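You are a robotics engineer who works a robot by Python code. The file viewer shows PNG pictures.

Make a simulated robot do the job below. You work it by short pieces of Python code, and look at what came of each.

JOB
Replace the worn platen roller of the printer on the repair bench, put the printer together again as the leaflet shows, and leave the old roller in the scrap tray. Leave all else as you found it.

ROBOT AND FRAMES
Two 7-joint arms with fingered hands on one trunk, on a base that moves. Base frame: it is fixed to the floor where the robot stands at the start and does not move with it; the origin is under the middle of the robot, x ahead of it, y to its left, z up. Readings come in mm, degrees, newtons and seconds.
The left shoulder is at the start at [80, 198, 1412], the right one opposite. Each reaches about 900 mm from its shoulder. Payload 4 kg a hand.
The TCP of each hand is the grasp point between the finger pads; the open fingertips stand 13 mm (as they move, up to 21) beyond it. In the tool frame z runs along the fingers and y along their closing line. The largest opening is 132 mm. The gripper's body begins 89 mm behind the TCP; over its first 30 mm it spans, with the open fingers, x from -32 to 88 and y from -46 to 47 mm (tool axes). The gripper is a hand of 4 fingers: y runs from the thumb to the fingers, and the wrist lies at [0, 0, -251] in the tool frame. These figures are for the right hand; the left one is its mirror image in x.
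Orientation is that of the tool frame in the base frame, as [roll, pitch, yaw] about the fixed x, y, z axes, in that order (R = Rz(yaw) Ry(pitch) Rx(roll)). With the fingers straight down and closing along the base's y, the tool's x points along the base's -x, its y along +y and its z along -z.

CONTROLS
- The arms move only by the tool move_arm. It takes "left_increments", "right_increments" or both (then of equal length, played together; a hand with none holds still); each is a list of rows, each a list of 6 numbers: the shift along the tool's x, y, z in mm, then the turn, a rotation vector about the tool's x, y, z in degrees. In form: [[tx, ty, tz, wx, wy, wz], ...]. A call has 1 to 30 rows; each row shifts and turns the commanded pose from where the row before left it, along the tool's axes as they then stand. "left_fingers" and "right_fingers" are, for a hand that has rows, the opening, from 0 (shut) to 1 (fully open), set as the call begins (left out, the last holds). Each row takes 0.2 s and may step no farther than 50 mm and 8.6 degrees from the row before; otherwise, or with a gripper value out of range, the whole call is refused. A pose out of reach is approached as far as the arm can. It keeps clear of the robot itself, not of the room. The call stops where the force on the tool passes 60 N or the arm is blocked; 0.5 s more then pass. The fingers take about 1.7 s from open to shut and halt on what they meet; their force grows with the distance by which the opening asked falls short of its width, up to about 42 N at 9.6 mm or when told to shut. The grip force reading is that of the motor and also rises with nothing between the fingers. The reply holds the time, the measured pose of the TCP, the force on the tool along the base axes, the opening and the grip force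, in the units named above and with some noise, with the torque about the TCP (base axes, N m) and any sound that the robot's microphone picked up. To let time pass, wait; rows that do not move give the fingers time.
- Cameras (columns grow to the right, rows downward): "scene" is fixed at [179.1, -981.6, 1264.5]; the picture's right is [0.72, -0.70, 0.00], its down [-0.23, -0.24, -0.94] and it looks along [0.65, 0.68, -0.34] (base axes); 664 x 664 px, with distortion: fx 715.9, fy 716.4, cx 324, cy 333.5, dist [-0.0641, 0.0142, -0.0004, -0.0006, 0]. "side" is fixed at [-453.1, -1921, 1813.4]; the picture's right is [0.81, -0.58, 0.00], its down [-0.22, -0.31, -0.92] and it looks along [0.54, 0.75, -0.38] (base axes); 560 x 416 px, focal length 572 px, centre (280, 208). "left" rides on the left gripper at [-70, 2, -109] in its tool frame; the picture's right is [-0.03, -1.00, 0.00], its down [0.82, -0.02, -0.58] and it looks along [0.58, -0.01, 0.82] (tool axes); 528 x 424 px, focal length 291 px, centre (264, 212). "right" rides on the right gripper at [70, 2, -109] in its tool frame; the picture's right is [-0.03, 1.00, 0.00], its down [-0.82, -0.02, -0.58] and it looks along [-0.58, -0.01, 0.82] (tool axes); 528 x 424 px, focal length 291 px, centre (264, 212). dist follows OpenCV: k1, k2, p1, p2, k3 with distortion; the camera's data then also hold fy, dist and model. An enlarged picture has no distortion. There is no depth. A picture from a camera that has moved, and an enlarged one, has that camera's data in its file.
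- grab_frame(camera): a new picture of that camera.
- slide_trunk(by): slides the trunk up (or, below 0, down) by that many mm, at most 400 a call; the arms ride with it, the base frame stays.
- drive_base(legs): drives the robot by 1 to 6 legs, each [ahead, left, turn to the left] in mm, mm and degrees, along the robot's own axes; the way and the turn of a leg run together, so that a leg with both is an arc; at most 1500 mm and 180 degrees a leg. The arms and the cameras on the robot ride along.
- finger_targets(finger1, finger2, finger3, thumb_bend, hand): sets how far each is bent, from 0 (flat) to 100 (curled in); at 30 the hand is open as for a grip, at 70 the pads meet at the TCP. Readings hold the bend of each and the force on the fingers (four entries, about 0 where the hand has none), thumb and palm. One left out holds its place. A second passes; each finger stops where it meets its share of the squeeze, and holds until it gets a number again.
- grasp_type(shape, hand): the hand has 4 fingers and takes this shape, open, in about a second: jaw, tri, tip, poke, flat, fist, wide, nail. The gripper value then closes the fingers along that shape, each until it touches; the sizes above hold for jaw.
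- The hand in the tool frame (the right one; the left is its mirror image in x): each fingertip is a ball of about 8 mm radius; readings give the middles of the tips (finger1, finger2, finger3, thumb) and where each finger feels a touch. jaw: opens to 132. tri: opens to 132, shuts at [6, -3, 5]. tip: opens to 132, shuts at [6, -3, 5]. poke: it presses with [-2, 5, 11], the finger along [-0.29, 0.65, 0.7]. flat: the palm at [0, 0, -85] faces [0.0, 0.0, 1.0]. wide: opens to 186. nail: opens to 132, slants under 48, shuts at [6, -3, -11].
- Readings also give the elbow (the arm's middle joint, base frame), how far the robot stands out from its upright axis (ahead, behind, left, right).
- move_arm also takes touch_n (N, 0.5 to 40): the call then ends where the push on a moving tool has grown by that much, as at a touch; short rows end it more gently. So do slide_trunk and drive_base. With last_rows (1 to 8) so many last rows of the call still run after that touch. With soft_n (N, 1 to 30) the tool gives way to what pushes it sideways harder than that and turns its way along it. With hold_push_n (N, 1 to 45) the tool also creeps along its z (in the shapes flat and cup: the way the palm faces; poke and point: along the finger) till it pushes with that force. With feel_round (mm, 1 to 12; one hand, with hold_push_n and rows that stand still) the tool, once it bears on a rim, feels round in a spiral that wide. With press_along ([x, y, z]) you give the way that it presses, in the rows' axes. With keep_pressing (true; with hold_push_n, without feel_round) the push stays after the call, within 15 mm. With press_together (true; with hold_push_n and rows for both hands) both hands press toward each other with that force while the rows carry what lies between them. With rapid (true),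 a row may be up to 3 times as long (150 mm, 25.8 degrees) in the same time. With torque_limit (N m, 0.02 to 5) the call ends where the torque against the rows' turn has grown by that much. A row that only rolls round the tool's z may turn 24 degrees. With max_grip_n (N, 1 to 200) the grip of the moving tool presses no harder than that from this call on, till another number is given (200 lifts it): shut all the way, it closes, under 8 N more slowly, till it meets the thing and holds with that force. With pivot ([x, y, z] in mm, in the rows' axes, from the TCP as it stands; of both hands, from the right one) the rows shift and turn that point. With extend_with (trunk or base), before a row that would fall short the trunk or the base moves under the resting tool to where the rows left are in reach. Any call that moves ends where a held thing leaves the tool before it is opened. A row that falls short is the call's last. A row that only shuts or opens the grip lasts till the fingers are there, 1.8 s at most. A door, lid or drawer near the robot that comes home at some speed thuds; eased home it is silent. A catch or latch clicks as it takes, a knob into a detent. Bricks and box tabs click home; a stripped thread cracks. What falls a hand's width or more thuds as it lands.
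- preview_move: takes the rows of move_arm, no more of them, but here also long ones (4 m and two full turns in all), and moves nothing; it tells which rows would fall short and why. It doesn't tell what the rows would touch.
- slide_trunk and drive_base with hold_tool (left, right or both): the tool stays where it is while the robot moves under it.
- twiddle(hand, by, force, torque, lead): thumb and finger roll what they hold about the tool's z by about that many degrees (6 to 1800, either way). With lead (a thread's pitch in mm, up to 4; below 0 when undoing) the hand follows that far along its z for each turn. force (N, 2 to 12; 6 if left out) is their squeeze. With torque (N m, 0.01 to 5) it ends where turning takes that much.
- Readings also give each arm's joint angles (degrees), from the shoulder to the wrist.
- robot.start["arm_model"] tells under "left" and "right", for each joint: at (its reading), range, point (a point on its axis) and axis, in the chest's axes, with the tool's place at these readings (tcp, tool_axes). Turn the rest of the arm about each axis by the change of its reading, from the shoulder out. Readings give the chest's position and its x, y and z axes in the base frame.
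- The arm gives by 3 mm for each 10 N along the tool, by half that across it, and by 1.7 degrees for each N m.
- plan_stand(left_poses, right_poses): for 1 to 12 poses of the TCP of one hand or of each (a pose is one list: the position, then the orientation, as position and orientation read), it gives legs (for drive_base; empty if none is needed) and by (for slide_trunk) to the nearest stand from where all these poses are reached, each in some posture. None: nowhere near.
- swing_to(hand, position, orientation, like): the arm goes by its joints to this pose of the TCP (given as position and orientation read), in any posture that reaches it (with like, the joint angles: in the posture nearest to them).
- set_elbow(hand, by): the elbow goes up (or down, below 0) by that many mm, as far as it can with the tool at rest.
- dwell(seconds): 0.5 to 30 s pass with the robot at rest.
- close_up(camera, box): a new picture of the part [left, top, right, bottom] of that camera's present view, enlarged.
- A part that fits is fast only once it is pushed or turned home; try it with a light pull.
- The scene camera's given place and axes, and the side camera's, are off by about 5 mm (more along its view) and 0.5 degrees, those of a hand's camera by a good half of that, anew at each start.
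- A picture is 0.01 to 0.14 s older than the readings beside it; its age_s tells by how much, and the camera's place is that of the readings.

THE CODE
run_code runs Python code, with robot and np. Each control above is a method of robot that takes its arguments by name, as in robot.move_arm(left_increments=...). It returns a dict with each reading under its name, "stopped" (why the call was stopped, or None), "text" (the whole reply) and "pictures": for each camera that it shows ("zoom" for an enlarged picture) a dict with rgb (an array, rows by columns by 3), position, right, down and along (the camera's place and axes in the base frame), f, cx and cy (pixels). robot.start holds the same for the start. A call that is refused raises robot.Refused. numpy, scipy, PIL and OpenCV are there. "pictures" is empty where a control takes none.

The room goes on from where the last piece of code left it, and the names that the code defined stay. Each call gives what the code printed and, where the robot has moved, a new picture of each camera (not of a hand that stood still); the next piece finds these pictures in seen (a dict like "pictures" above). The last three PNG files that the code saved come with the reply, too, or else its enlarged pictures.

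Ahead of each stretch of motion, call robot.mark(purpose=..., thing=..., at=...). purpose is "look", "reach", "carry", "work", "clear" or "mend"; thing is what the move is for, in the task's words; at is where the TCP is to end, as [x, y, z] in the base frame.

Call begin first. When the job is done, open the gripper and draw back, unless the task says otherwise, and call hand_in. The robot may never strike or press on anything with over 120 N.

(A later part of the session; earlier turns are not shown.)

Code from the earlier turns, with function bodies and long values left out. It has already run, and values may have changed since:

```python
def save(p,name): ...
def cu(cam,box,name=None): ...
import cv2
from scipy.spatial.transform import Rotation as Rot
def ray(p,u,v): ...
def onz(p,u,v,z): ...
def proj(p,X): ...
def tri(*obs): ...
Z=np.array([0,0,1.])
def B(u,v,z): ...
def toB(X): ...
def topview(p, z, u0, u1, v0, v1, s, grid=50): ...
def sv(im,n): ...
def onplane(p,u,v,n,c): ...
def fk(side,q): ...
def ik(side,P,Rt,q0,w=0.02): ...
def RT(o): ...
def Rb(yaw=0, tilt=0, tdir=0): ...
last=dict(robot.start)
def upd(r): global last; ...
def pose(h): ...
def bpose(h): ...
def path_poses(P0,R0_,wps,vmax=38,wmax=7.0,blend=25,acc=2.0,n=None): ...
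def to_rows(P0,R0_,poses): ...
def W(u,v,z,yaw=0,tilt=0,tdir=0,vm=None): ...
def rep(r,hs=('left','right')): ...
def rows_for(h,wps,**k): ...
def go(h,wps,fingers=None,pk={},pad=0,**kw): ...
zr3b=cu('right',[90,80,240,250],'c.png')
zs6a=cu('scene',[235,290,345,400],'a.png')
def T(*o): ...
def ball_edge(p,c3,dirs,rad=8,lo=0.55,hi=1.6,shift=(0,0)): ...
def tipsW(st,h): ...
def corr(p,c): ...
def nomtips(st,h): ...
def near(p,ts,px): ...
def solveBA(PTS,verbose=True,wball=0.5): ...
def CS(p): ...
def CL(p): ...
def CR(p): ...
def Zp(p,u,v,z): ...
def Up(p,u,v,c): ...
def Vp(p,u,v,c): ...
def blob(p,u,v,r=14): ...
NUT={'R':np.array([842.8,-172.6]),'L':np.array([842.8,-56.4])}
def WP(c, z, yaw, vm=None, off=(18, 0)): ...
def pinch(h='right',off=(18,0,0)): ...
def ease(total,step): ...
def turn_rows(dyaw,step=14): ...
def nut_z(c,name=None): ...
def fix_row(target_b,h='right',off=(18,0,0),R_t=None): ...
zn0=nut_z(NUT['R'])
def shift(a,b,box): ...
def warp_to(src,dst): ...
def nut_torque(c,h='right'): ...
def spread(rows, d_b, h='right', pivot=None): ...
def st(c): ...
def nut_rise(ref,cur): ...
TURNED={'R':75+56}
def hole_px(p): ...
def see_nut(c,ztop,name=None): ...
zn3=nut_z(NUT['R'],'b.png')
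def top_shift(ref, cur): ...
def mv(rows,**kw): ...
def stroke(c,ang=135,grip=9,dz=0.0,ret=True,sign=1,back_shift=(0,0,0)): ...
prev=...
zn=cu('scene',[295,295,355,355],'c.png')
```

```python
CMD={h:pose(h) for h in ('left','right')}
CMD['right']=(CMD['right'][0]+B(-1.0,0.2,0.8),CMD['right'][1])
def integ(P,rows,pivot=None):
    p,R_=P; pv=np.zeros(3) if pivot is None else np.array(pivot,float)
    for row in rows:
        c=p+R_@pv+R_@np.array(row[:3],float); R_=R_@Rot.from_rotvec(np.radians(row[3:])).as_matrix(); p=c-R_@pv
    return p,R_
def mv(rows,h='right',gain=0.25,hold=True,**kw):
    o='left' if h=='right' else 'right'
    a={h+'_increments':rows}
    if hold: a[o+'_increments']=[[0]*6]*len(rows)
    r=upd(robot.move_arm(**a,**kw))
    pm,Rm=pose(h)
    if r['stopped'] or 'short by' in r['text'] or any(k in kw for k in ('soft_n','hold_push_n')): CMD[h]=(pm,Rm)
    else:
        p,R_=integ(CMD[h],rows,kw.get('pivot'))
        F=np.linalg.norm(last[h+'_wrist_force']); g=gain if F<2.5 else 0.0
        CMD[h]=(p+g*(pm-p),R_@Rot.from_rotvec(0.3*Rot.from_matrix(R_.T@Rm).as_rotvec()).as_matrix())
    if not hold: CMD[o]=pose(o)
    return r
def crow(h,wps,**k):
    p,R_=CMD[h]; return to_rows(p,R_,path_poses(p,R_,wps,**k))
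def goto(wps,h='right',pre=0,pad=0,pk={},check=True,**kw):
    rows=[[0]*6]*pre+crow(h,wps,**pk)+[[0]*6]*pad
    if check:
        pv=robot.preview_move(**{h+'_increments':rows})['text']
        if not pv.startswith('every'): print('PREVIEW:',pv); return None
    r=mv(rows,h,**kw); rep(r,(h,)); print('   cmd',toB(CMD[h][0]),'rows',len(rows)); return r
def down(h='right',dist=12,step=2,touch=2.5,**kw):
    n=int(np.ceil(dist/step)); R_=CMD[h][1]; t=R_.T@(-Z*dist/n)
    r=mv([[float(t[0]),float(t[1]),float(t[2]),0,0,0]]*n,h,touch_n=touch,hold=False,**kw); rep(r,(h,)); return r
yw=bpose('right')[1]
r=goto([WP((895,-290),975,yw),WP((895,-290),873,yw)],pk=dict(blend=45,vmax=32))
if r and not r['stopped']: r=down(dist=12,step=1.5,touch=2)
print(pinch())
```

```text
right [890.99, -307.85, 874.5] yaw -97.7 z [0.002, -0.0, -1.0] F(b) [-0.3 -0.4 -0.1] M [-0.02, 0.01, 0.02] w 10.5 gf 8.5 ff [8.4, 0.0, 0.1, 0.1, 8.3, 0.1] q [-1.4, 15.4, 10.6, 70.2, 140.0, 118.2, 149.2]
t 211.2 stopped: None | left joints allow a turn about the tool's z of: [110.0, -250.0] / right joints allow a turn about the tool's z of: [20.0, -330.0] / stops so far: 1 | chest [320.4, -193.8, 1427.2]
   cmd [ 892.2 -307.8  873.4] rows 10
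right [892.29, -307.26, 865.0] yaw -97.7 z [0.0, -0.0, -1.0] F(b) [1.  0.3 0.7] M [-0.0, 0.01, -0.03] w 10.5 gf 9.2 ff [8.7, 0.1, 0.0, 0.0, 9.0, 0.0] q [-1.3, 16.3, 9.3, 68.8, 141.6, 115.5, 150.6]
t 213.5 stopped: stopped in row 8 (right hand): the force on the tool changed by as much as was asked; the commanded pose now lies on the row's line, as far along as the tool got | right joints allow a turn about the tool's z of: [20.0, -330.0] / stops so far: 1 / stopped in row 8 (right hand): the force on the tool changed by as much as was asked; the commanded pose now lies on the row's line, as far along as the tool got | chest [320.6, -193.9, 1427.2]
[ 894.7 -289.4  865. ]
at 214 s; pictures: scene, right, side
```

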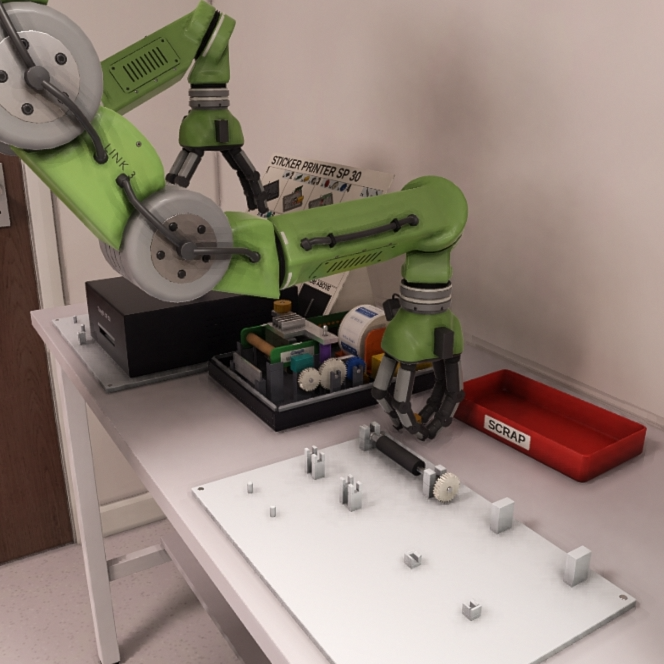

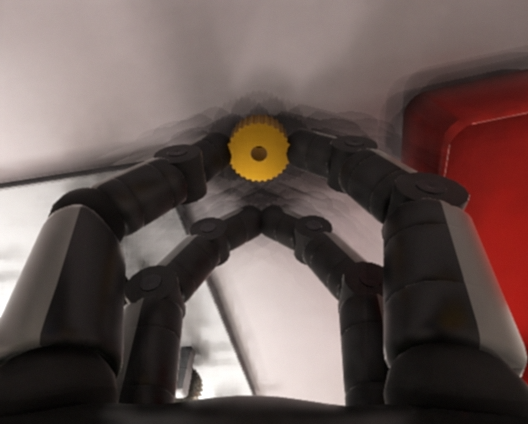

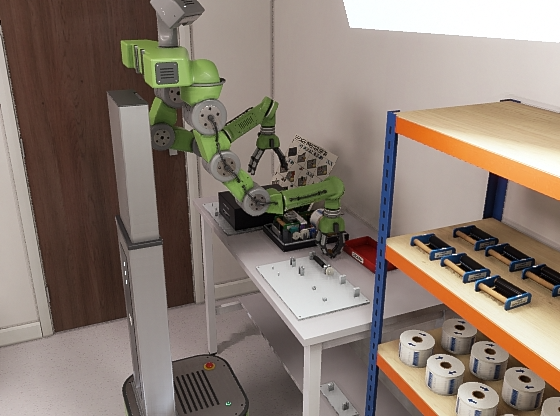

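```python
PARK={'nutR':(pinch(),pose('right'))}
zsA=cu('scene',[235,290,345,400],'a.png'); zlA=cu('left',[230,200,400,340],'b.png')
print('shift nutL',shift(zs6a,zsA,(240,60,340,135)),'barR',shift(zs6a,zsA,(500,290,600,340)),'peel',shift(zs6a,zsA,(110,480,200,600)))
```

```text
shift nutL (np.float32(-3.09), np.float32(0.64), 0.975) barR (np.float32(-5.34), np.float32(-0.27), 0.849) peel (np.float32(-6.25), np.float32(0.79), 0.996)
at 214 s; pictures: a.png, b.png
```

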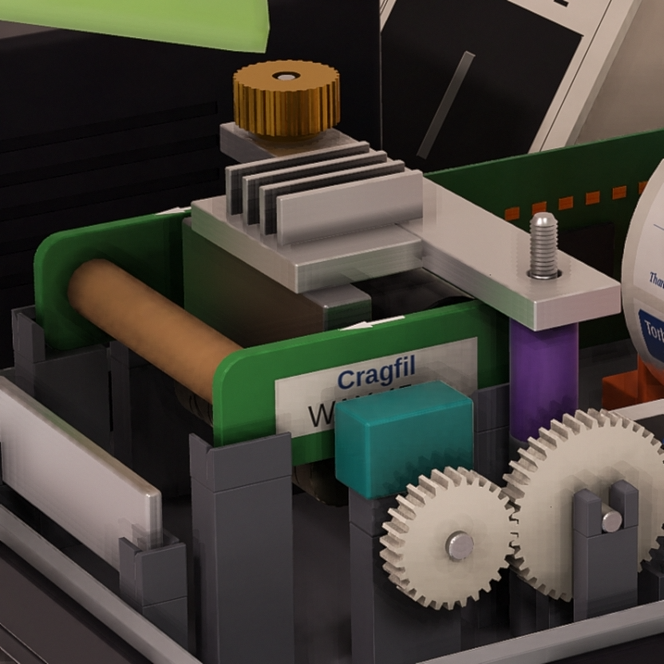

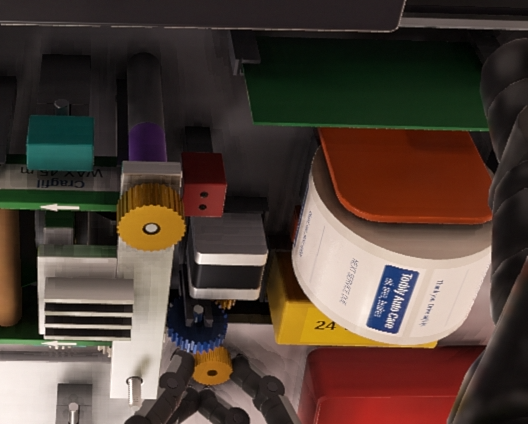

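```python
s=CS(zsA);l=CL(zlA)
print('nutL',T((s,286,76.6),(l,151,228.5)),'studR',T((s,543.5,215.5),(l,135,401)))
print('PCB top by v:',[Vp(l,252,122,v) for v in (-20,-26,-32)],[Vp(s,500,157,v) for v in (-20,-26,-32)])
print('roll front',Zp(l,292,240,905),Zp(l,310,160,905),'guide L top',Vp(l,380,220,-75))
```

```text
nutL (array([841.3, -55.9, 959.9]), [0.6, 0.6]) studR (array([ 841.2, -169.8,  957.7]), [2.1, 2.1])
PCB top by v: [array([876. , -20. , 941.1]), array([877.6, -26. , 934.1]), array([879.3, -32. , 927.2])] [array([922.6, -20. , 915.8]), array([919. , -26. , 918.2]), array([915.4, -32. , 920.5])]
roll front [ 911.2 -121.8  905. ] [911.7 -71.9 905. ] guide L top [934.5 -75.  935.9]
at 214 s; pictures: none, as the robot has not moved
```

```python
NUT['L']=np.array([841.8,-56.3])
robot.mark(purpose='reach',thing='left thumb nut',at=WP(NUT['L'],962,-35)[0].tolist())
c=pinch()
r=goto([WP(c[:2],900,yw,vm=20),WP((885,-270),990,-85),WP(NUT['L'],995,-35),WP(NUT['L'],974,-35,vm=12)],pre=1,pad=1,pk=dict(blend=25,vmax=36,wmax=8),right_fingers=0.26,max_grip_n=200)
print(pinch(),see_nut(NUT['L'],960.3,'a.png'))
znL0=nut_z(NUT['L'],'b.png')
```

```text
right [856.14, -66.92, 972.7] yaw -35.1 z [0.001, -0.001, -1.0] F(b) [-0.4  0.  -0.5] M [0.0, 0.03, 0.0] w 32.8 gf 0.0 ff [0.1, 0.0, 0.1, 0.0, 0.0, 0.1] q [-30.7, 17.9, 23.4, 66.7, 127.4, 138.0, 103.3]
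t 218.1 stopped: None | left joints allow a turn about the tool's z of: [110.0, -250.0] / right joints allow a turn about the tool's z of: [70.0, -290.0] / stops so far: 1 | chest [319.8, -193.6, 1427.4]
   cmd [856.4 -66.7 973.7] rows 17
[841.4 -56.6 972.7] (array([841.4, -56.4]), array([71.2, 74.8]))
at 218 s; pictures: scene, right, side, a.png, b.png
```

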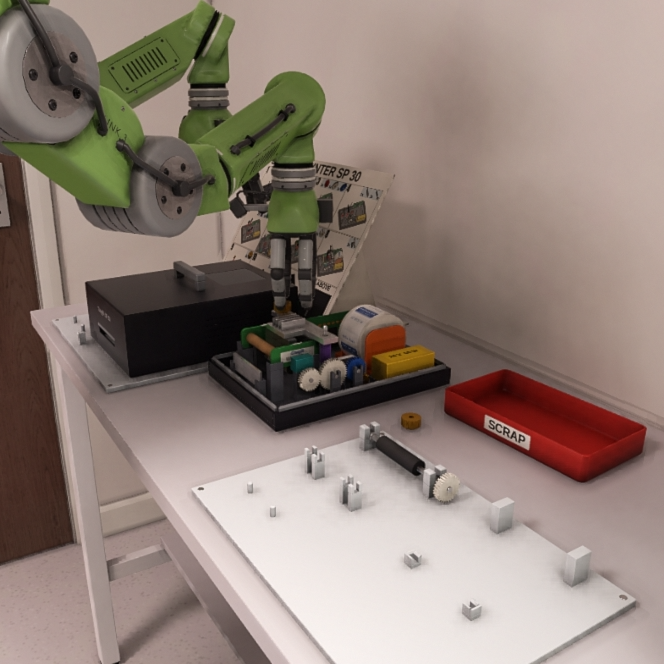

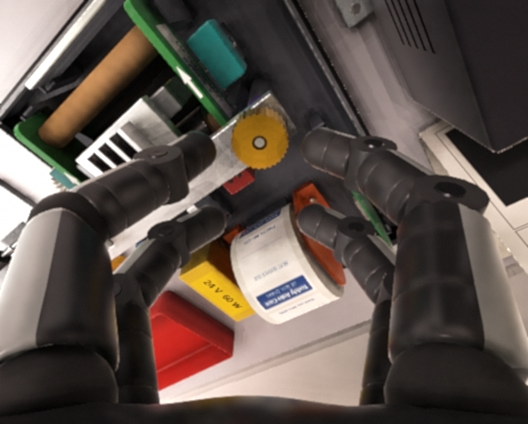

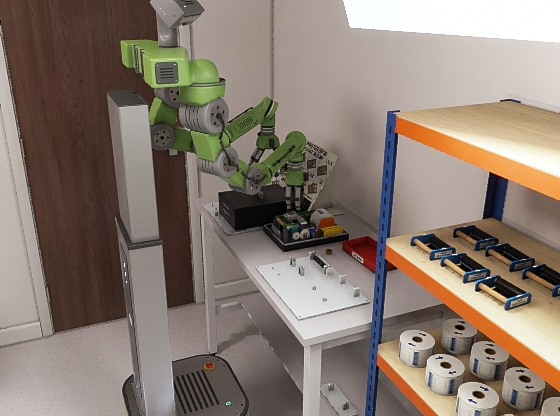

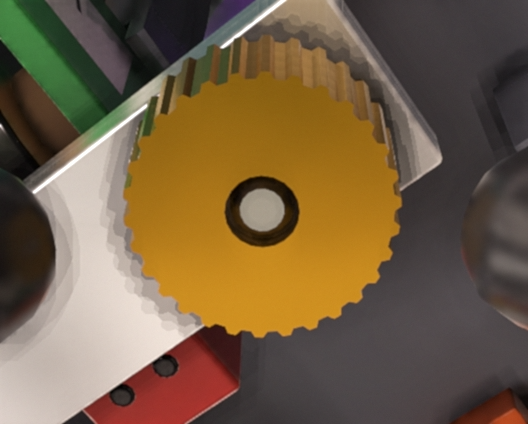

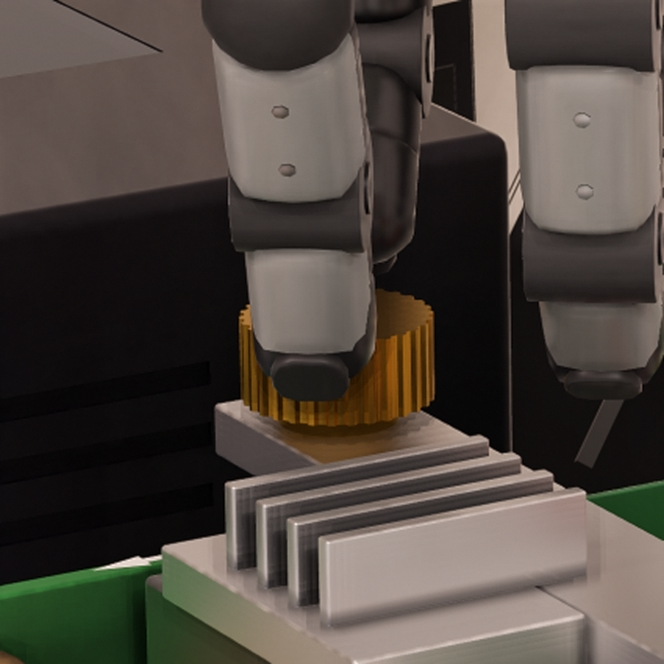

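```python
NUT['L']=np.array([841.5,-56.3])
r=goto([WP(NUT['L'],961.8,-35)],pad=1,pk=dict(vmax=5),check=False); print(pinch())
robot.mark(purpose='work',thing='left thumb nut',at=WP(NUT['L'],962,175)[0].tolist())
za=cu('right',[190,100,330,210],'a.png')
r=mv([[0]*6]*4+turn_rows(28,4),right_fingers=0.0,max_grip_n=22,pivot=[18,0,0]); st(NUT['L'])
zb_=cu('right',[190,100,330,210],'b.png')
```

```text
right [854.32, -66.09, 961.3] yaw -35.1 z [0.001, -0.001, -1.0] F(b) [ 0.1 -1.2  0.4] M [0.01, 0.0, 0.05] w 32.8 gf 0.1 ff [0.1, 0.0, 0.0, 0.0, 0.0, 0.0] q [-30.8, 18.3, 21.6, 66.6, 129.4, 135.2, 105.4]
t 219.4 stopped: None | left joints allow a turn about the tool's z of: [110.0, -250.0] / right joints allow a turn about the tool's z of: [70.0, -290.0] / stops so far: 1 | chest [319.7, -193.5, 1427.4]
   cmd [855.8 -66.5 961.7] rows 6
[839.6 -55.7 961.3]
yaw -7.1 pinch [841.9 -56.2 961.3] F [-0.2 -0.4 -1.1] Tq -0.197 ff [20.9, 0.0, 0.0, 0.0, 22.2, 0.0] w 15.1 tips [18.4, 16.8, 3.8] [19.0, -17.3, 4.3] None []
at 223 s; pictures: scene, right, side, a.png, b.png
```

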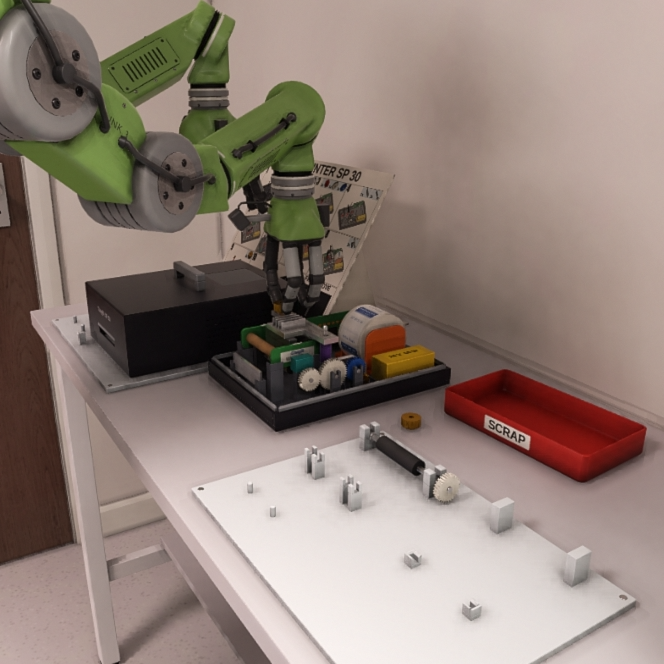

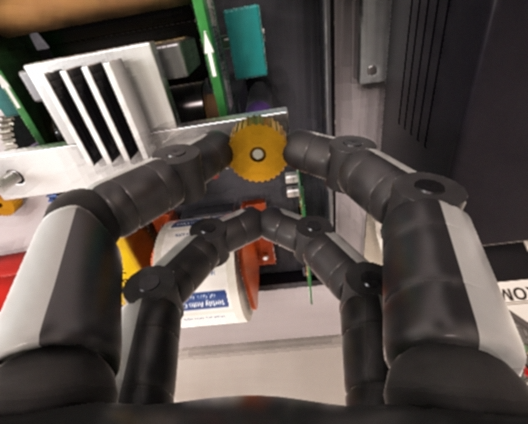

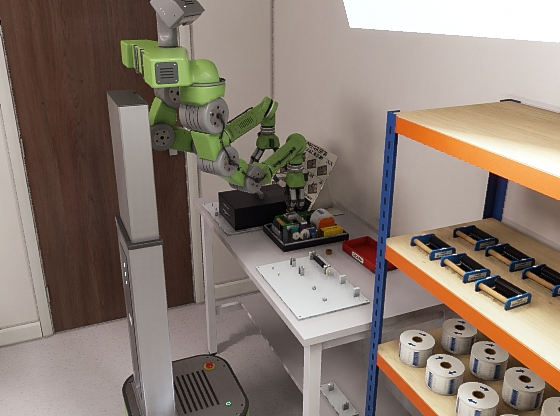

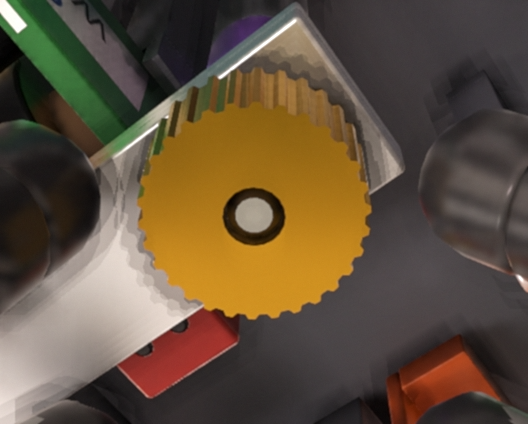

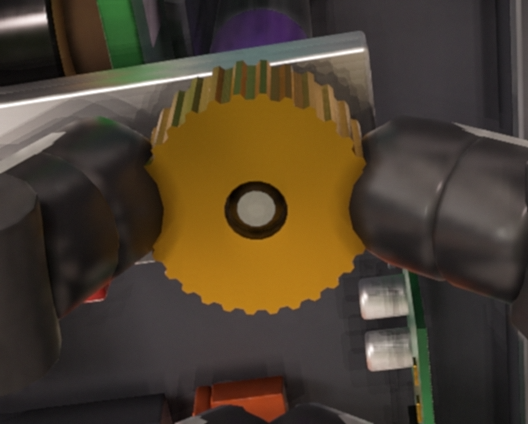

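```python
r=mv(turn_rows(30,6),pivot=[18,0,0]); st(NUT['L'])
r=mv(turn_rows(30,6),pivot=[18,0,0]); st(NUT['L'])
if abs(nut_torque(NUT['L']))<0.1 and np.linalg.norm(last['right_wrist_force'])<7:
    r=mv(spread(turn_rows(122,8.4),(0,0,0.4)),pivot=[18,0,0],max_grip_n=9); st(NUT['L'])
znL=nut_z(NUT['L'],'b.png')
```

```text
yaw 22.6 pinch [841.4 -57.2 961.4] F [ 0.4 -1.2  0.3] Tq -0.103 ff [19.5, 0.0, 0.1, 0.0, 21.0, 0.1] w 15.0 tips [18.4, 16.8, 3.8] [19.0, -17.3, 4.3] None []
yaw 52.6 pinch [841.4 -56.3 960.2] F [-1.   1.5 -0.7] Tq -0.09 ff [20.3, 0.0, 0.0, 0.0, 19.0, 0.0] w 14.5 tips [18.4, 16.8, 3.8] [19.0, -17.3, 4.3] None []
yaw 174.8 pinch [841.9 -56.7 962.6] F [ 0.2 -0.7  2. ] Tq 0.022 ff [3.9, 0.0, 0.1, 0.1, 4.0, 0.0] w 14.5 tips [18.0, 17.3, 4.9] [17.7, -18.0, 4.3] None []
at 231 s; pictures: scene, right, side, b.png
```

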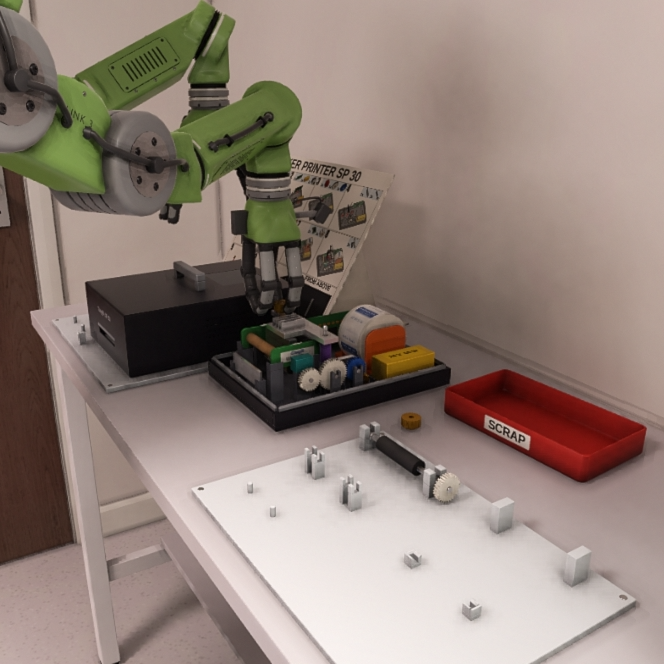

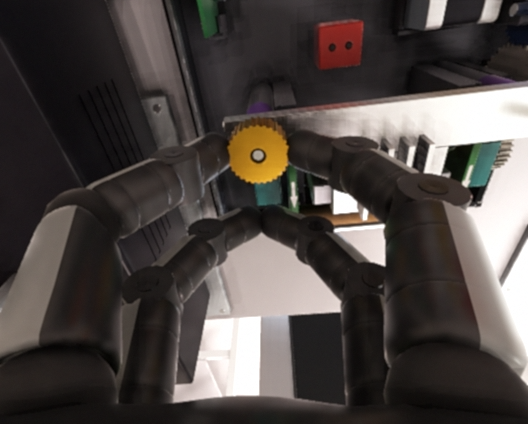

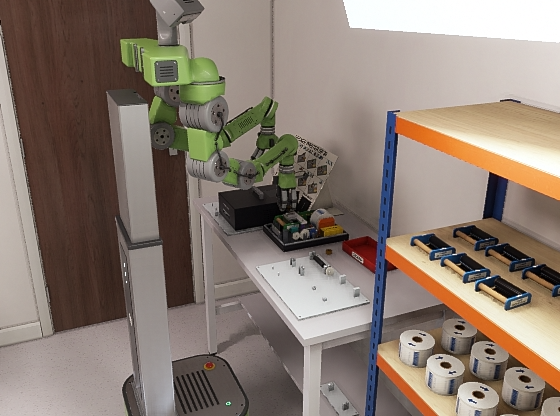

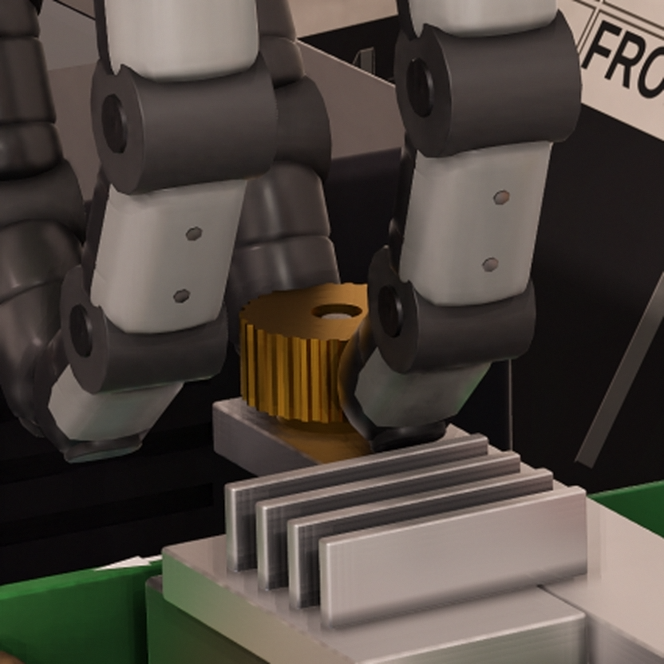

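```python
def top_shift(ref,cur,c0=300,c1=370):
    out=[]
    for p in (ref,cur):
        hsv=cv2.cvtColor(p['rgb'],cv2.COLOR_RGB2HSV).astype(int)
        y=((hsv[...,0]>9)&(hsv[...,0]<28)&(hsv[...,1]>130)&(hsv[...,2]>35))
        cols=y[200:420,c0:c1]
        out.append(np.mean(np.argmax(cv2.erode(cols.astype(np.uint8),np.ones((3,1)))>0,axis=0)))
    return round(out[0]-out[1],2)
def back(ang,target=None,sign=1,fingers=0.25):
    sh=(0,0,0)
    if target is not None:
        p,R_=CMD['right']; sh=np.array(target)-toB(p+R_@np.array([18,0,0.]))
    r=mv([[0]*6]+spread(turn_rows(-sign*ang,15),sh),right_fingers=fingers,pivot=[18,0,0],rapid=True); print('   back',bpose('right')[1],pinch(),toB(last['right_wrist_force']),'sh',np.round(sh,1),r['stopped']); return r
def turn(c,ang,dz=0,grip=9,sign=1,**kw):
    r=mv([[0]*6]*2+spread(turn_rows(sign*ang,8.4),(0,0,dz)),right_fingers=0.0,max_grip_n=grip,pivot=[18,0,0],**kw); st(c); return r
TURNED['L']=210; prev=0
for i in range(3):
    r=back(210,(*NUT['L'],961.8+TURNED['L']/450*0.7))
    zn=nut_z(NUT['L'],'b.png'); print(TURNED,top_shift(znL0,zn,392,420),see_nut(NUT['L'],960.3+TURNED['L']/450,'a.png'))
    if r['stopped']: break
    r=turn(NUT['L'],210,dz=0.45); TURNED['L']+=210
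    if r['stopped'] or np.linalg.norm(last['right_wrist_force'])>7: break
```

```text
back -34.9 [842.4 -56.6 962.1] [ 0.2 -0.5  0. ] sh [0.1 0.2 0.3] None
{'R': 1751, 'L': 210} 3.14 (array([840.2, -56.9]), array([75.1, 81.1]))
yaw 175.0 pinch [840.8 -57.7 962.5] F [-0.6 -0.9  0.2] Tq -0.034 ff [8.0, 0.1, 0.0, 0.1, 7.4, 0.0] w 13.6 tips [18.8, 16.2, 4.1] [18.5, -17.6, 5.4] None []
   back -35.2 [840.4 -56.4 962.7] [ 0.7 -0.4 -0.2] sh [ 0.   0.4 -0.1] None
{'R': 1751, 'L': 420} 6.18 (array([840.9, -57.6]), array([73.6, 80.6]))
yaw 175.0 pinch [840.4 -56.6 962.2] F [2.2 0.9 0.4] Tq -0.019 ff [7.9, 0.0, 0.0, 0.0, 8.9, 0.0] w 13.3 tips [17.6, 18.3, 5.0] [19.1, -18.3, 4.5] None []
   back -35.4 [839.4 -57.4 963.4] [0.1 0.3 0.3] sh [ 0.5  0.1 -0. ] None
{'R': 1751, 'L': 630} 10.43 (array([841.2, -55.9]), array([73.3, 80.8]))
yaw 175.1 pinch [841.3 -57.7 962.4] F [1.5 0.5 1.1] Tq -0.01 ff [6.7, 0.0, 0.1, 0.0, 8.3, 0.0] w 13.7 tips [18.2, 17.0, 3.9] [19.2, -18.4, 4.8] None []
at 264 s; pictures: scene, side, b.png, a.png
```

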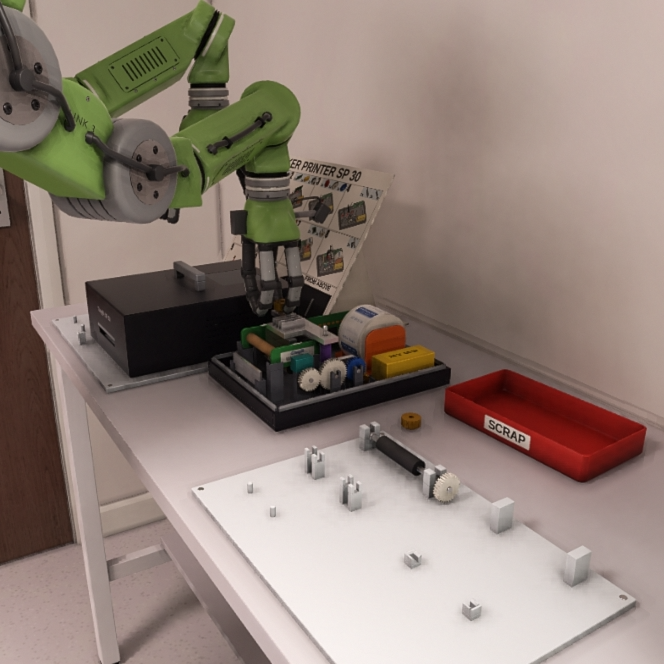

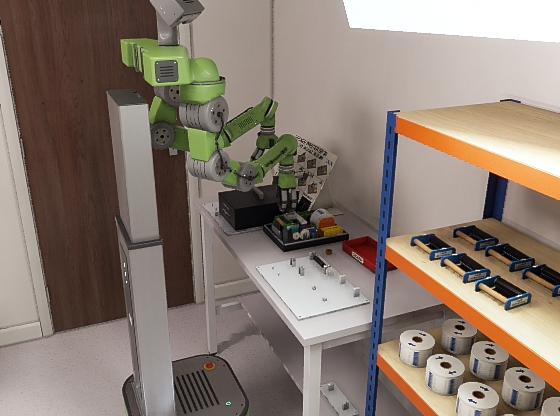

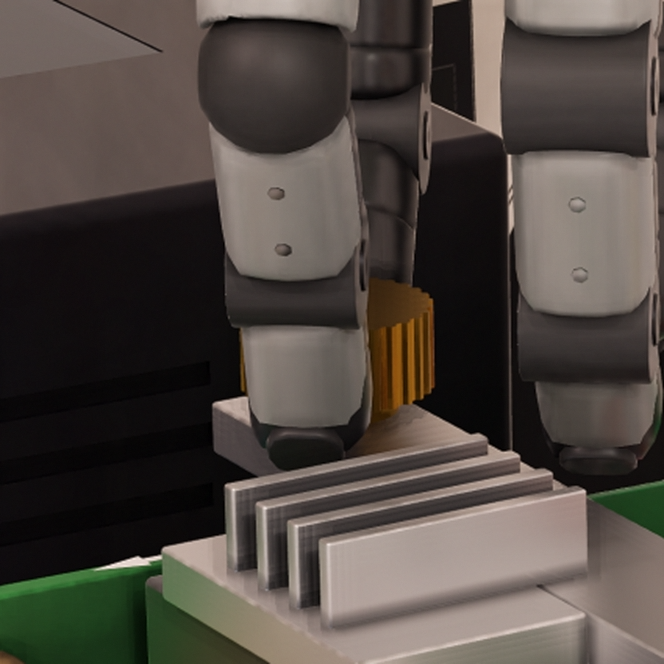

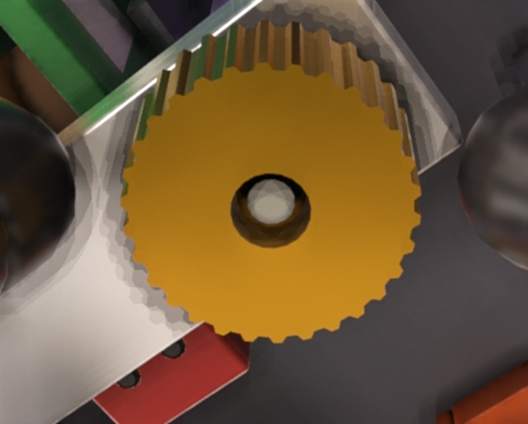

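```python
ok=True
for i in range(4):
    zt=961.8+TURNED['L']/450*0.85
    r=back(210,(*NUT['L'],zt))
    zn=nut_z(NUT['L'],'b.png'); print(TURNED,top_shift(znL0,zn,392,420),see_nut(NUT['L'],960.3+TURNED['L']/450))
    if r['stopped']: ok=False; break
    r=turn(NUT['L'],210,dz=0.45); TURNED['L']+=210
    if r['stopped'] or np.linalg.norm(last['right_wrist_force'])>7: ok=False; break
if ok:
    NUTGRIP_L=(pinch(),pose('right'))
    robot.mark(purpose='carry',thing='left thumb nut',at=WP((895,-360),866,0)[0].tolist())
    r=mv([[0,0,-d,0,0,0] for d in (1.5,2.5,4,5,5,3)],touch_n=4,hold=False); st(NUT['L'])
    zb_=cu('right',[190,100,330,210],'a.png'); zn=cu('scene',[250,265,320,335],'b.png')
```

```text
back -35.2 [840.9 -56.6 961.7] [1.3 0.8 0. ] sh [0.4 0.6 0.2] None
{'R': 1751, 'L': 840} 13.64 (array([840.3, -56.6]), array([71.8, 81.6]))
yaw 175.1 pinch [841.4 -57.3 962.9] F [ 0.1  1.4 -0.1] Tq -0.034 ff [8.1, 0.0, 0.0, 0.1, 9.3, 0.1] w 13.1 tips [18.4, 17.2, 4.4] [18.8, -17.1, 5.0] None []
   back -35.4 [840.8 -57.2 961.8] [-0.2  0.3  0.3] sh [0.1 0.3 0.5] None
{'R': 1751, 'L': 1050} 17.75 (array([841.7, -56.8]), array([69.3, 81.6]))
yaw 175.1 pinch [842.  -56.8 962.5] F [1.1 1.6 0.3] Tq 0.001 ff [5.9, 0.0, 0.1, 0.0, 7.3, 0.0] w 12.7 tips [17.7, 18.3, 5.0] [18.5, -17.8, 5.6] None []
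   back -35.1 [840.8 -56.3 961.9] [-0.7  0.6  0.8] sh [0.  0.3 0.7] None
{'R': 1751, 'L': 1260} 21.64 (array([841.5, -56.2]), array([65.9, 82.2]))
yaw 175.1 pinch [840.  -56.5 961.6] F [ 0.2  1.6 -0.3] Tq -0.011 ff [8.1, 0.1, 0.1, 0.0, 9.1, 0.0] w 13.0 tips [17.7, 17.7, 4.8] [18.6, -17.6, 5.4] None []
   back -35.1 [841.  -57.1 962.9] [ 0.1  0.2 -0.1] sh [0.5 0.  1.1] None
{'R': 1751, 'L': 1470} 25.25 (array([839.9, -57.6]), array([63.2, 81.1]))
yaw 175.0 pinch [841.5 -56.9 963.3] F [0.2 0.9 0.1] Tq 0.014 ff [3.7, 0.0, 0.0, 0.0, 4.1, 0.0] w 13.0 tips [18.1, 17.8, 5.0] [17.5, -18.4, 4.7] None []
yaw 175.0 pinch [840.6 -58.1 984.4] F [ 0.6 -0.2  0.1] Tq 0.014 ff [3.8, 0.1, 0.0, 0.0, 3.7, 0.0] w 13.3 tips [17.4, 18.6, 4.9] [17.5, -18.4, 4.7] None []
at 310 s; pictures: scene, right, side, a.png, b.png
```

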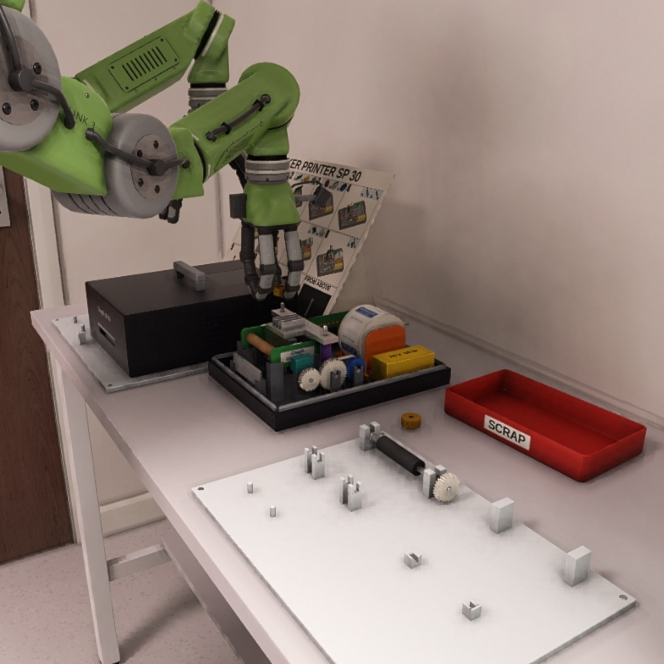

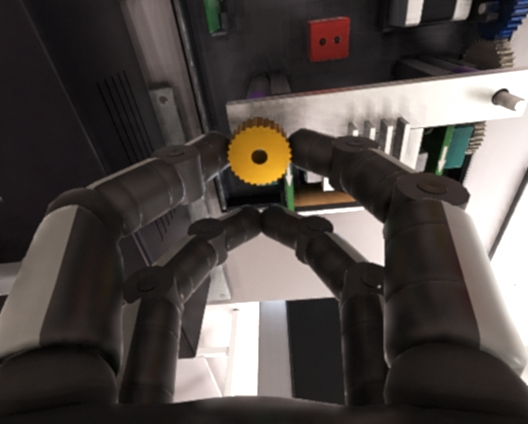

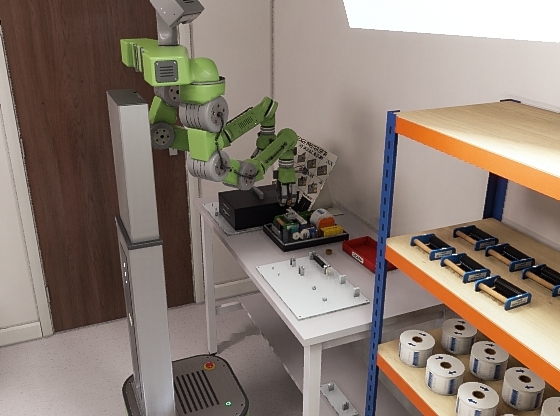

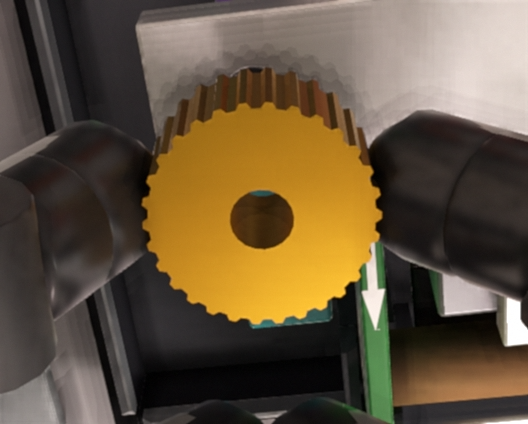

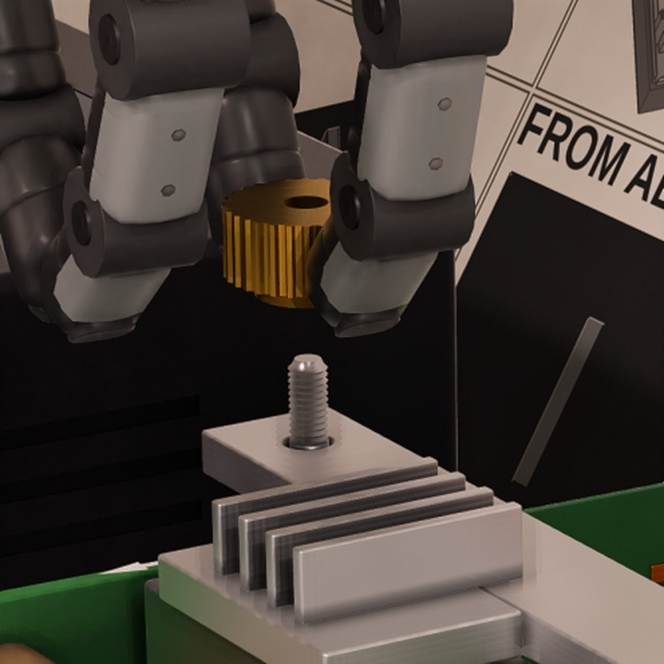

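```python
r=goto([WP((850,-120),992,150),WP((895,-368),965,90),WP((895,-368),871,90)],pk=dict(blend=45,vmax=32,wmax=8))
if r and not r['stopped']: r=down(dist=12,step=1.5,touch=2)
print(pinch()); PARK['nutL']=(pinch(),pose('right'))
```

```text
right [895.72, -352.17, 870.1] yaw 90.0 z [-0.0, 0.003, -1.0] F(b) [ 0.1 -0.9 -0.3] M [0.01, 0.0, -0.02] w 12.8 gf 4.2 ff [4.1, 0.1, 0.0, 0.0, 4.1, 0.0] q [4.2, 11.5, 22.2, 58.2, 143.6, 112.1, -40.7]
t 314.4 stopped: None | left joints allow a turn about the tool's z of: [110.0, -250.0] / right joints allow a turn about the tool's z of: [210.0, -130.0] / stops so far: 1 | chest [319.5, -194.4, 1432.6]
   cmd [ 895.2 -350.5  870.8] rows 16
right [894.6, -351.29, 865.4] yaw 90.0 z [-0.0, 0.003, -1.0] F(b) [-1.1  0.6 -0.5] M [0.01, 0.02, 0.02] w 12.9 gf 4.7 ff [4.6, 0.1, 0.1, 0.0, 4.5, 0.1] q [4.2, 11.7, 21.7, 57.9, 144.0, 111.2, -40.3]
t 316.1 stopped: stopped in row 6 (right hand): the force on the tool changed by as much as was asked; the commanded pose now lies on the row's line, as far along as the tool got | right joints allow a turn about the tool's z of: [210.0, -130.0] / stops so far: 1 / stopped in row 6 (right hand): the force on the tool changed by as much as was asked; the commanded pose now lies on the row's line, as far along as the tool got | chest [319.7, -194.5, 1432.6]
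[ 894.6 -369.3  865.3]
at 316 s; pictures: scene, right, side
```

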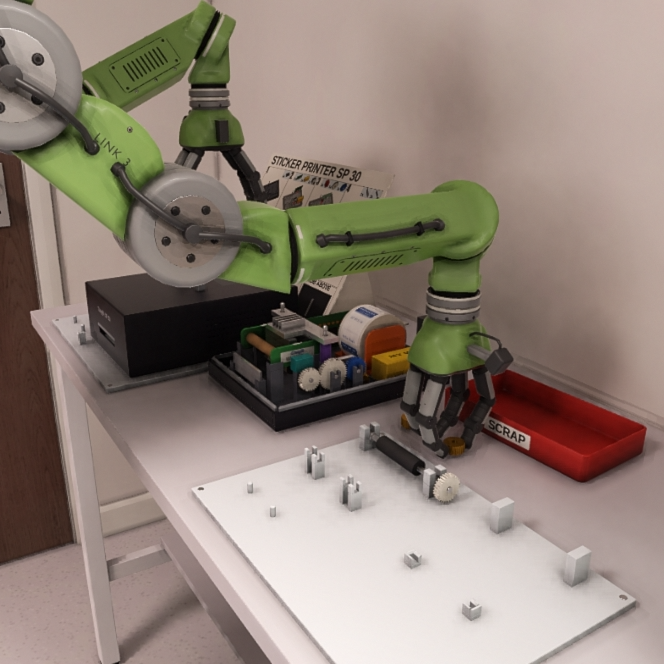

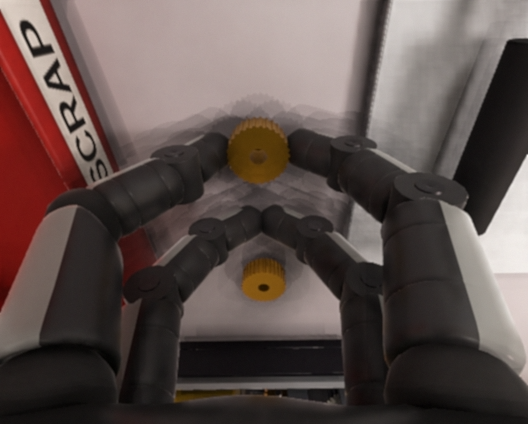

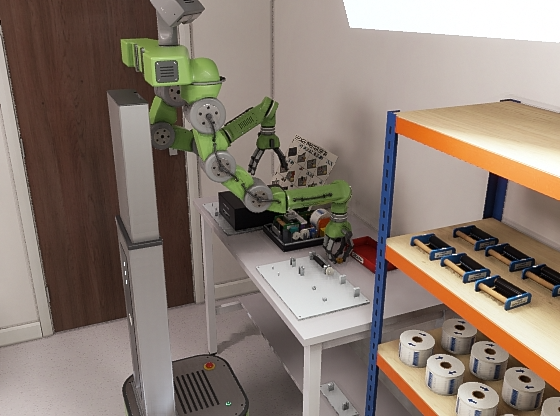

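```python
robot.mark(purpose='reach',thing='print head',at=B(825.5,-114.5,947).tolist())
p=toB(CMD['right'][0])
r=goto([W(p[0],p[1],900,90,vm=20),W(880,-320,990,90),W(825.5,-125,1000,90)],pre=1,pk=dict(blend=30,vmax=36),right_fingers=0.26,max_grip_n=200)
r=upd(robot.grasp_type(shape='jaw',hand='right')); rep(r,('right',))
zbk=cu('scene',[480,485,610,600],'a.png')
save(zr3b,'b.png')
```

```text
right [822.81, -124.42, 999.3] yaw 90.0 z [-0.002, -0.007, -1.0] F(b) [-1.1 -0.  -0.3] M [-0.01, 0.01, -0.01] w 33.6 gf 0.0 ff [0.0, 0.1, 0.1, 0.0, 0.0, 0.0] q [-26.7, 0.3, 42.8, 69.8, 118.9, 148.8, -34.2]
t 321.2 stopped: None | left joints allow a turn about the tool's z of: [110.0, -250.0] / right joints allow a turn about the tool's z of: [220.0, -150.0] / stops so far: 1 | chest [319.9, -192.8, 1431.8]
   cmd [ 824.8 -124.9  999.8] rows 14
right [822.81, -124.42, 999.3] yaw 90.0 z [-0.002, -0.007, -1.0] F(b) [ 1.7  1.  -0.3] M [-0.01, 0.01, -0.02] w 125.0 gf 0.1 ff [0.0, 0.0, 0.1, 0.0, 0.0, 0.0] q [-26.7, 0.3, 42.8, 69.8, 118.9, 148.8, -34.2]
t 322.1 stopped: None | stops so far: 1 | chest [319.9, -192.8, 1431.8]
at 322 s; pictures: scene, right, side, a.png, b.png
```

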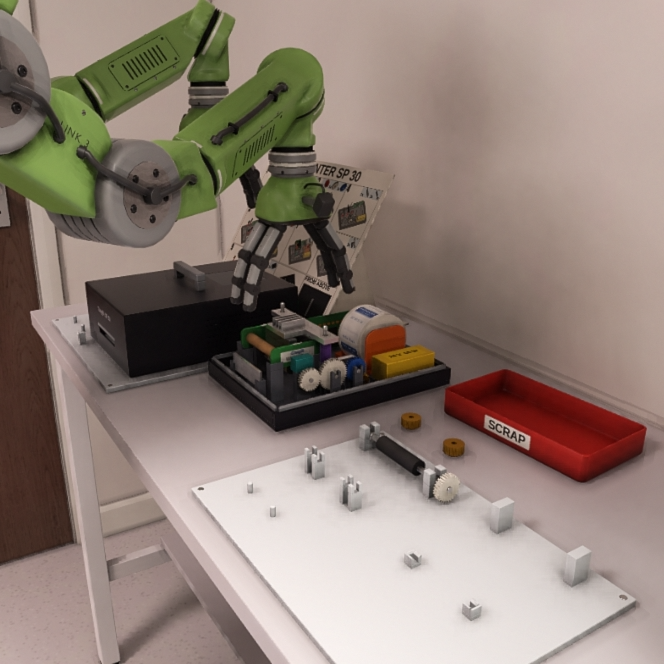

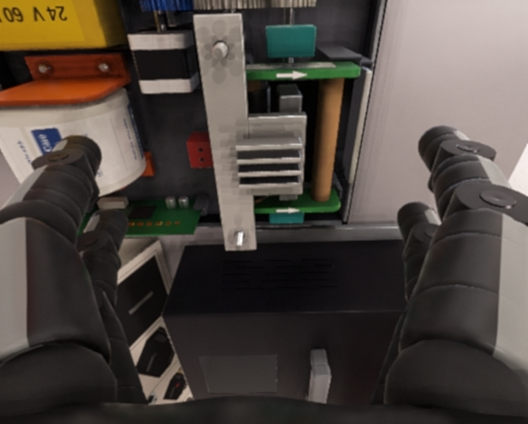

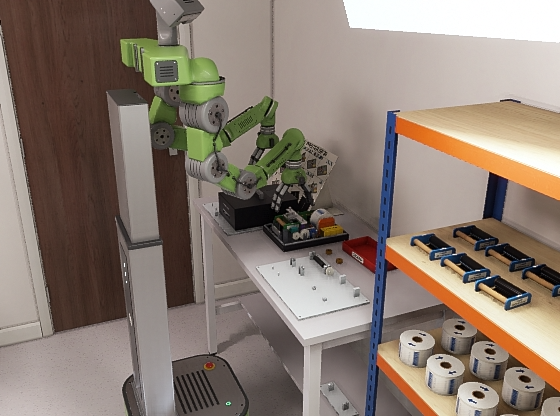

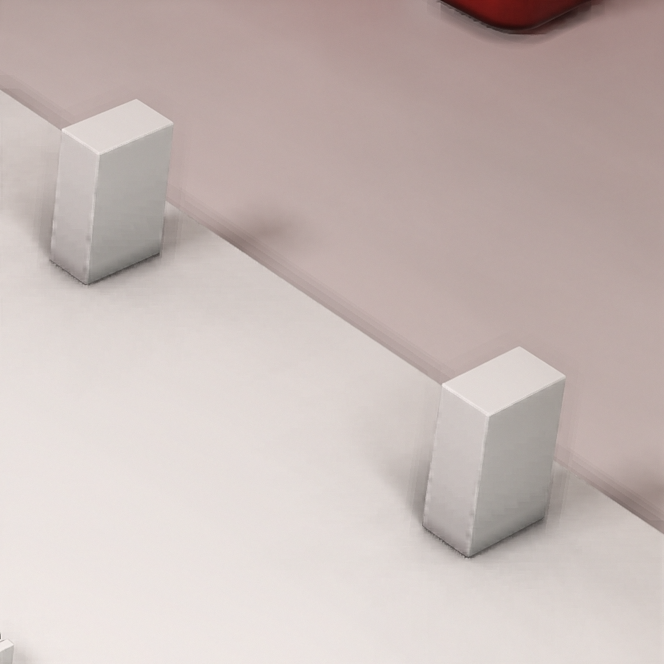

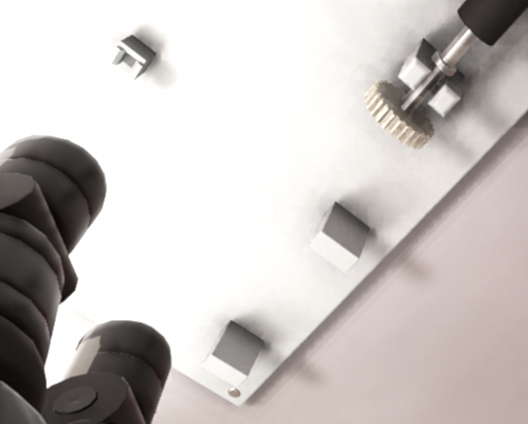

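```python
s=CS(zbk)
for nm,bot,top in [('A',[(89,285),(50,260),(160,254)],[(99,154),(62,130),(173,123),(137,99)]),('B',[(468,558),(422,526),(547,517)],[(489,416),(443,384),(566,377),(520,346)])]:
    b=[Zp(s,*q,856.5) for q in bot]; zt=Up(s,*top[0],b[0][0])[2]
    print(nm,b,zt,[Zp(s,*q,zt) for q in top])
V10=dict(seen)
zr10=cu('right',[185,5,345,133],'a.png'); zr10b=cu('right',[195,130,355,258],'b.png'); zs10=cu('scene',[235,290,345,400],'c.png')
```

```text
A [array([ 819.6, -520.4,  856.5]), array([ 819. , -510.6,  856.5]), array([ 838.5, -520.3,  856.5])] 885.2969005101736 [array([ 819.6, -519.7,  885.3]), array([ 819.4, -510.2,  885.3]), array([ 839.2, -519.6,  885.3]), array([ 839.4, -510. ,  885.3])]
B [array([ 819.1, -610.7,  856.5]), array([ 818.9, -601. ,  856.5]), array([ 839.2, -610.7,  856.5])] 885.6231755105679 [array([ 819.1, -610.8,  885.6]), array([ 819.4, -600.9,  885.6]), array([ 838.7, -610.6,  885.6]), array([ 839. , -600.8,  885.6])]
at 322 s; pictures: a.png, b.png, c.png
```

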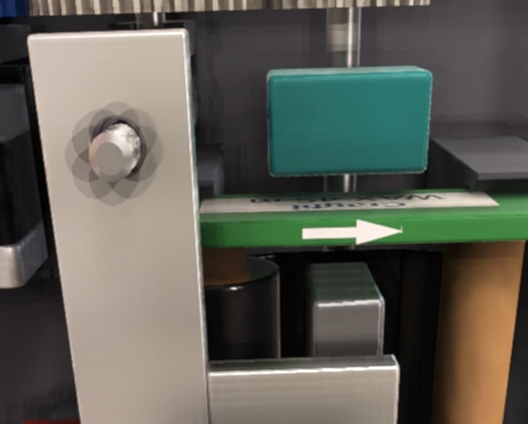

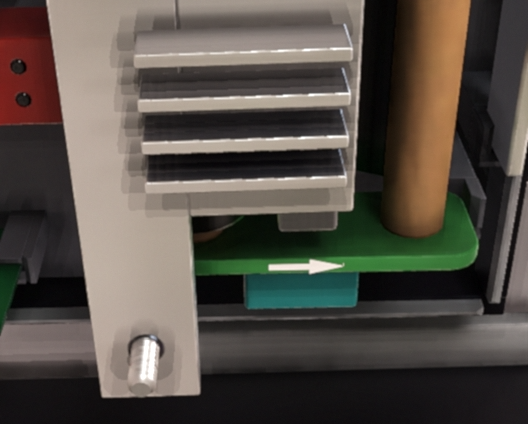

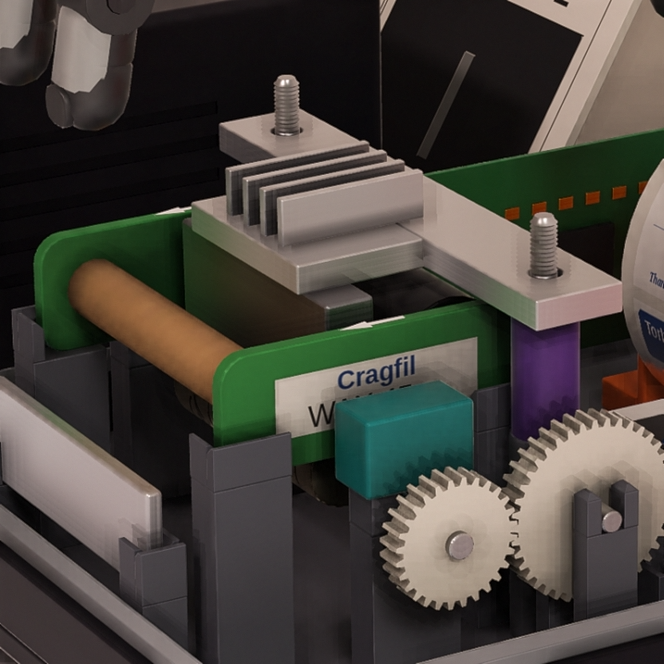

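```python
a=CR(zr10);b=CR(zr10b);s=CS(zs10)
print('bar',Zp(a,27,35,946),Zp(a,188,31,946),Zp(b,101,397,946),Zp(b,200,395,946))
print('plate',Zp(a,398,368,946),Zp(b,354,209,946))
print('studs',T((a,112,156),(s,543.5,216)),T((b,142,386),(s,286.5,78)))
print('cap R',Zp(a,270,80,924.3),Zp(a,432,78,924.3),Zp(a,271,175,924.3),Zp(a,428,172,924.3))
print('cap L',Zp(b,247,308,924.3),Zp(b,357,305,924.3))
print('cass R top',Zp(a,210,222,938.3),Zp(a,210,247,938.3),Zp(a,500,217,938.3),Zp(a,500,241,938.3))
print('cass L top',Zp(b,210,258,938.3),Zp(b,210,274,938.3),Zp(b,440,255,938.3),Zp(b,440,270,938.3))
print('rod',Zp(a,440,260,924),Zp(a,520,260,924),Zp(b,385,225,924),Zp(b,447,225,924))
```

```text
bar [ 851.5 -186.2  946. ] [ 829.3 -186.1  946. ] [851.6 -41.9 946. ] [829.3 -41.9 946. ]
plate [ 797.8 -139.1  946. ] [797.2 -89.9 946. ]
studs (array([ 840.3, -173.2,  959.9]), [0.8, 0.8]) (array([840.2, -58.6, 960.9]), [0.4, 0.4])
cap R [ 818.  -178.9  924.3] [ 792.  -178.5  924.3] [ 818.1 -165.3  924.3] [ 791.7 -165.1  924.3]
cap L [818.3 -49.5 924.3] [792.1 -49.8 924.3]
cass R top [ 828.  -160.7  938.3] [ 828.2 -157.   938.3] [ 781.9 -160.2  938.3] [ 781.5 -156.7  938.3]
cass L top [826.  -73.8 938.3] [826.1 -69.7 938.3] [777.4 -73.3 938.3] [777.  -69.4 938.3]
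rod [ 788.5 -151.1  924. ] [ 774.3 -150.7  924. ] [787.  -71.9 924. ] [773.1 -71.6 924. ]
at 322 s; pictures: none, as the robot has not moved
```

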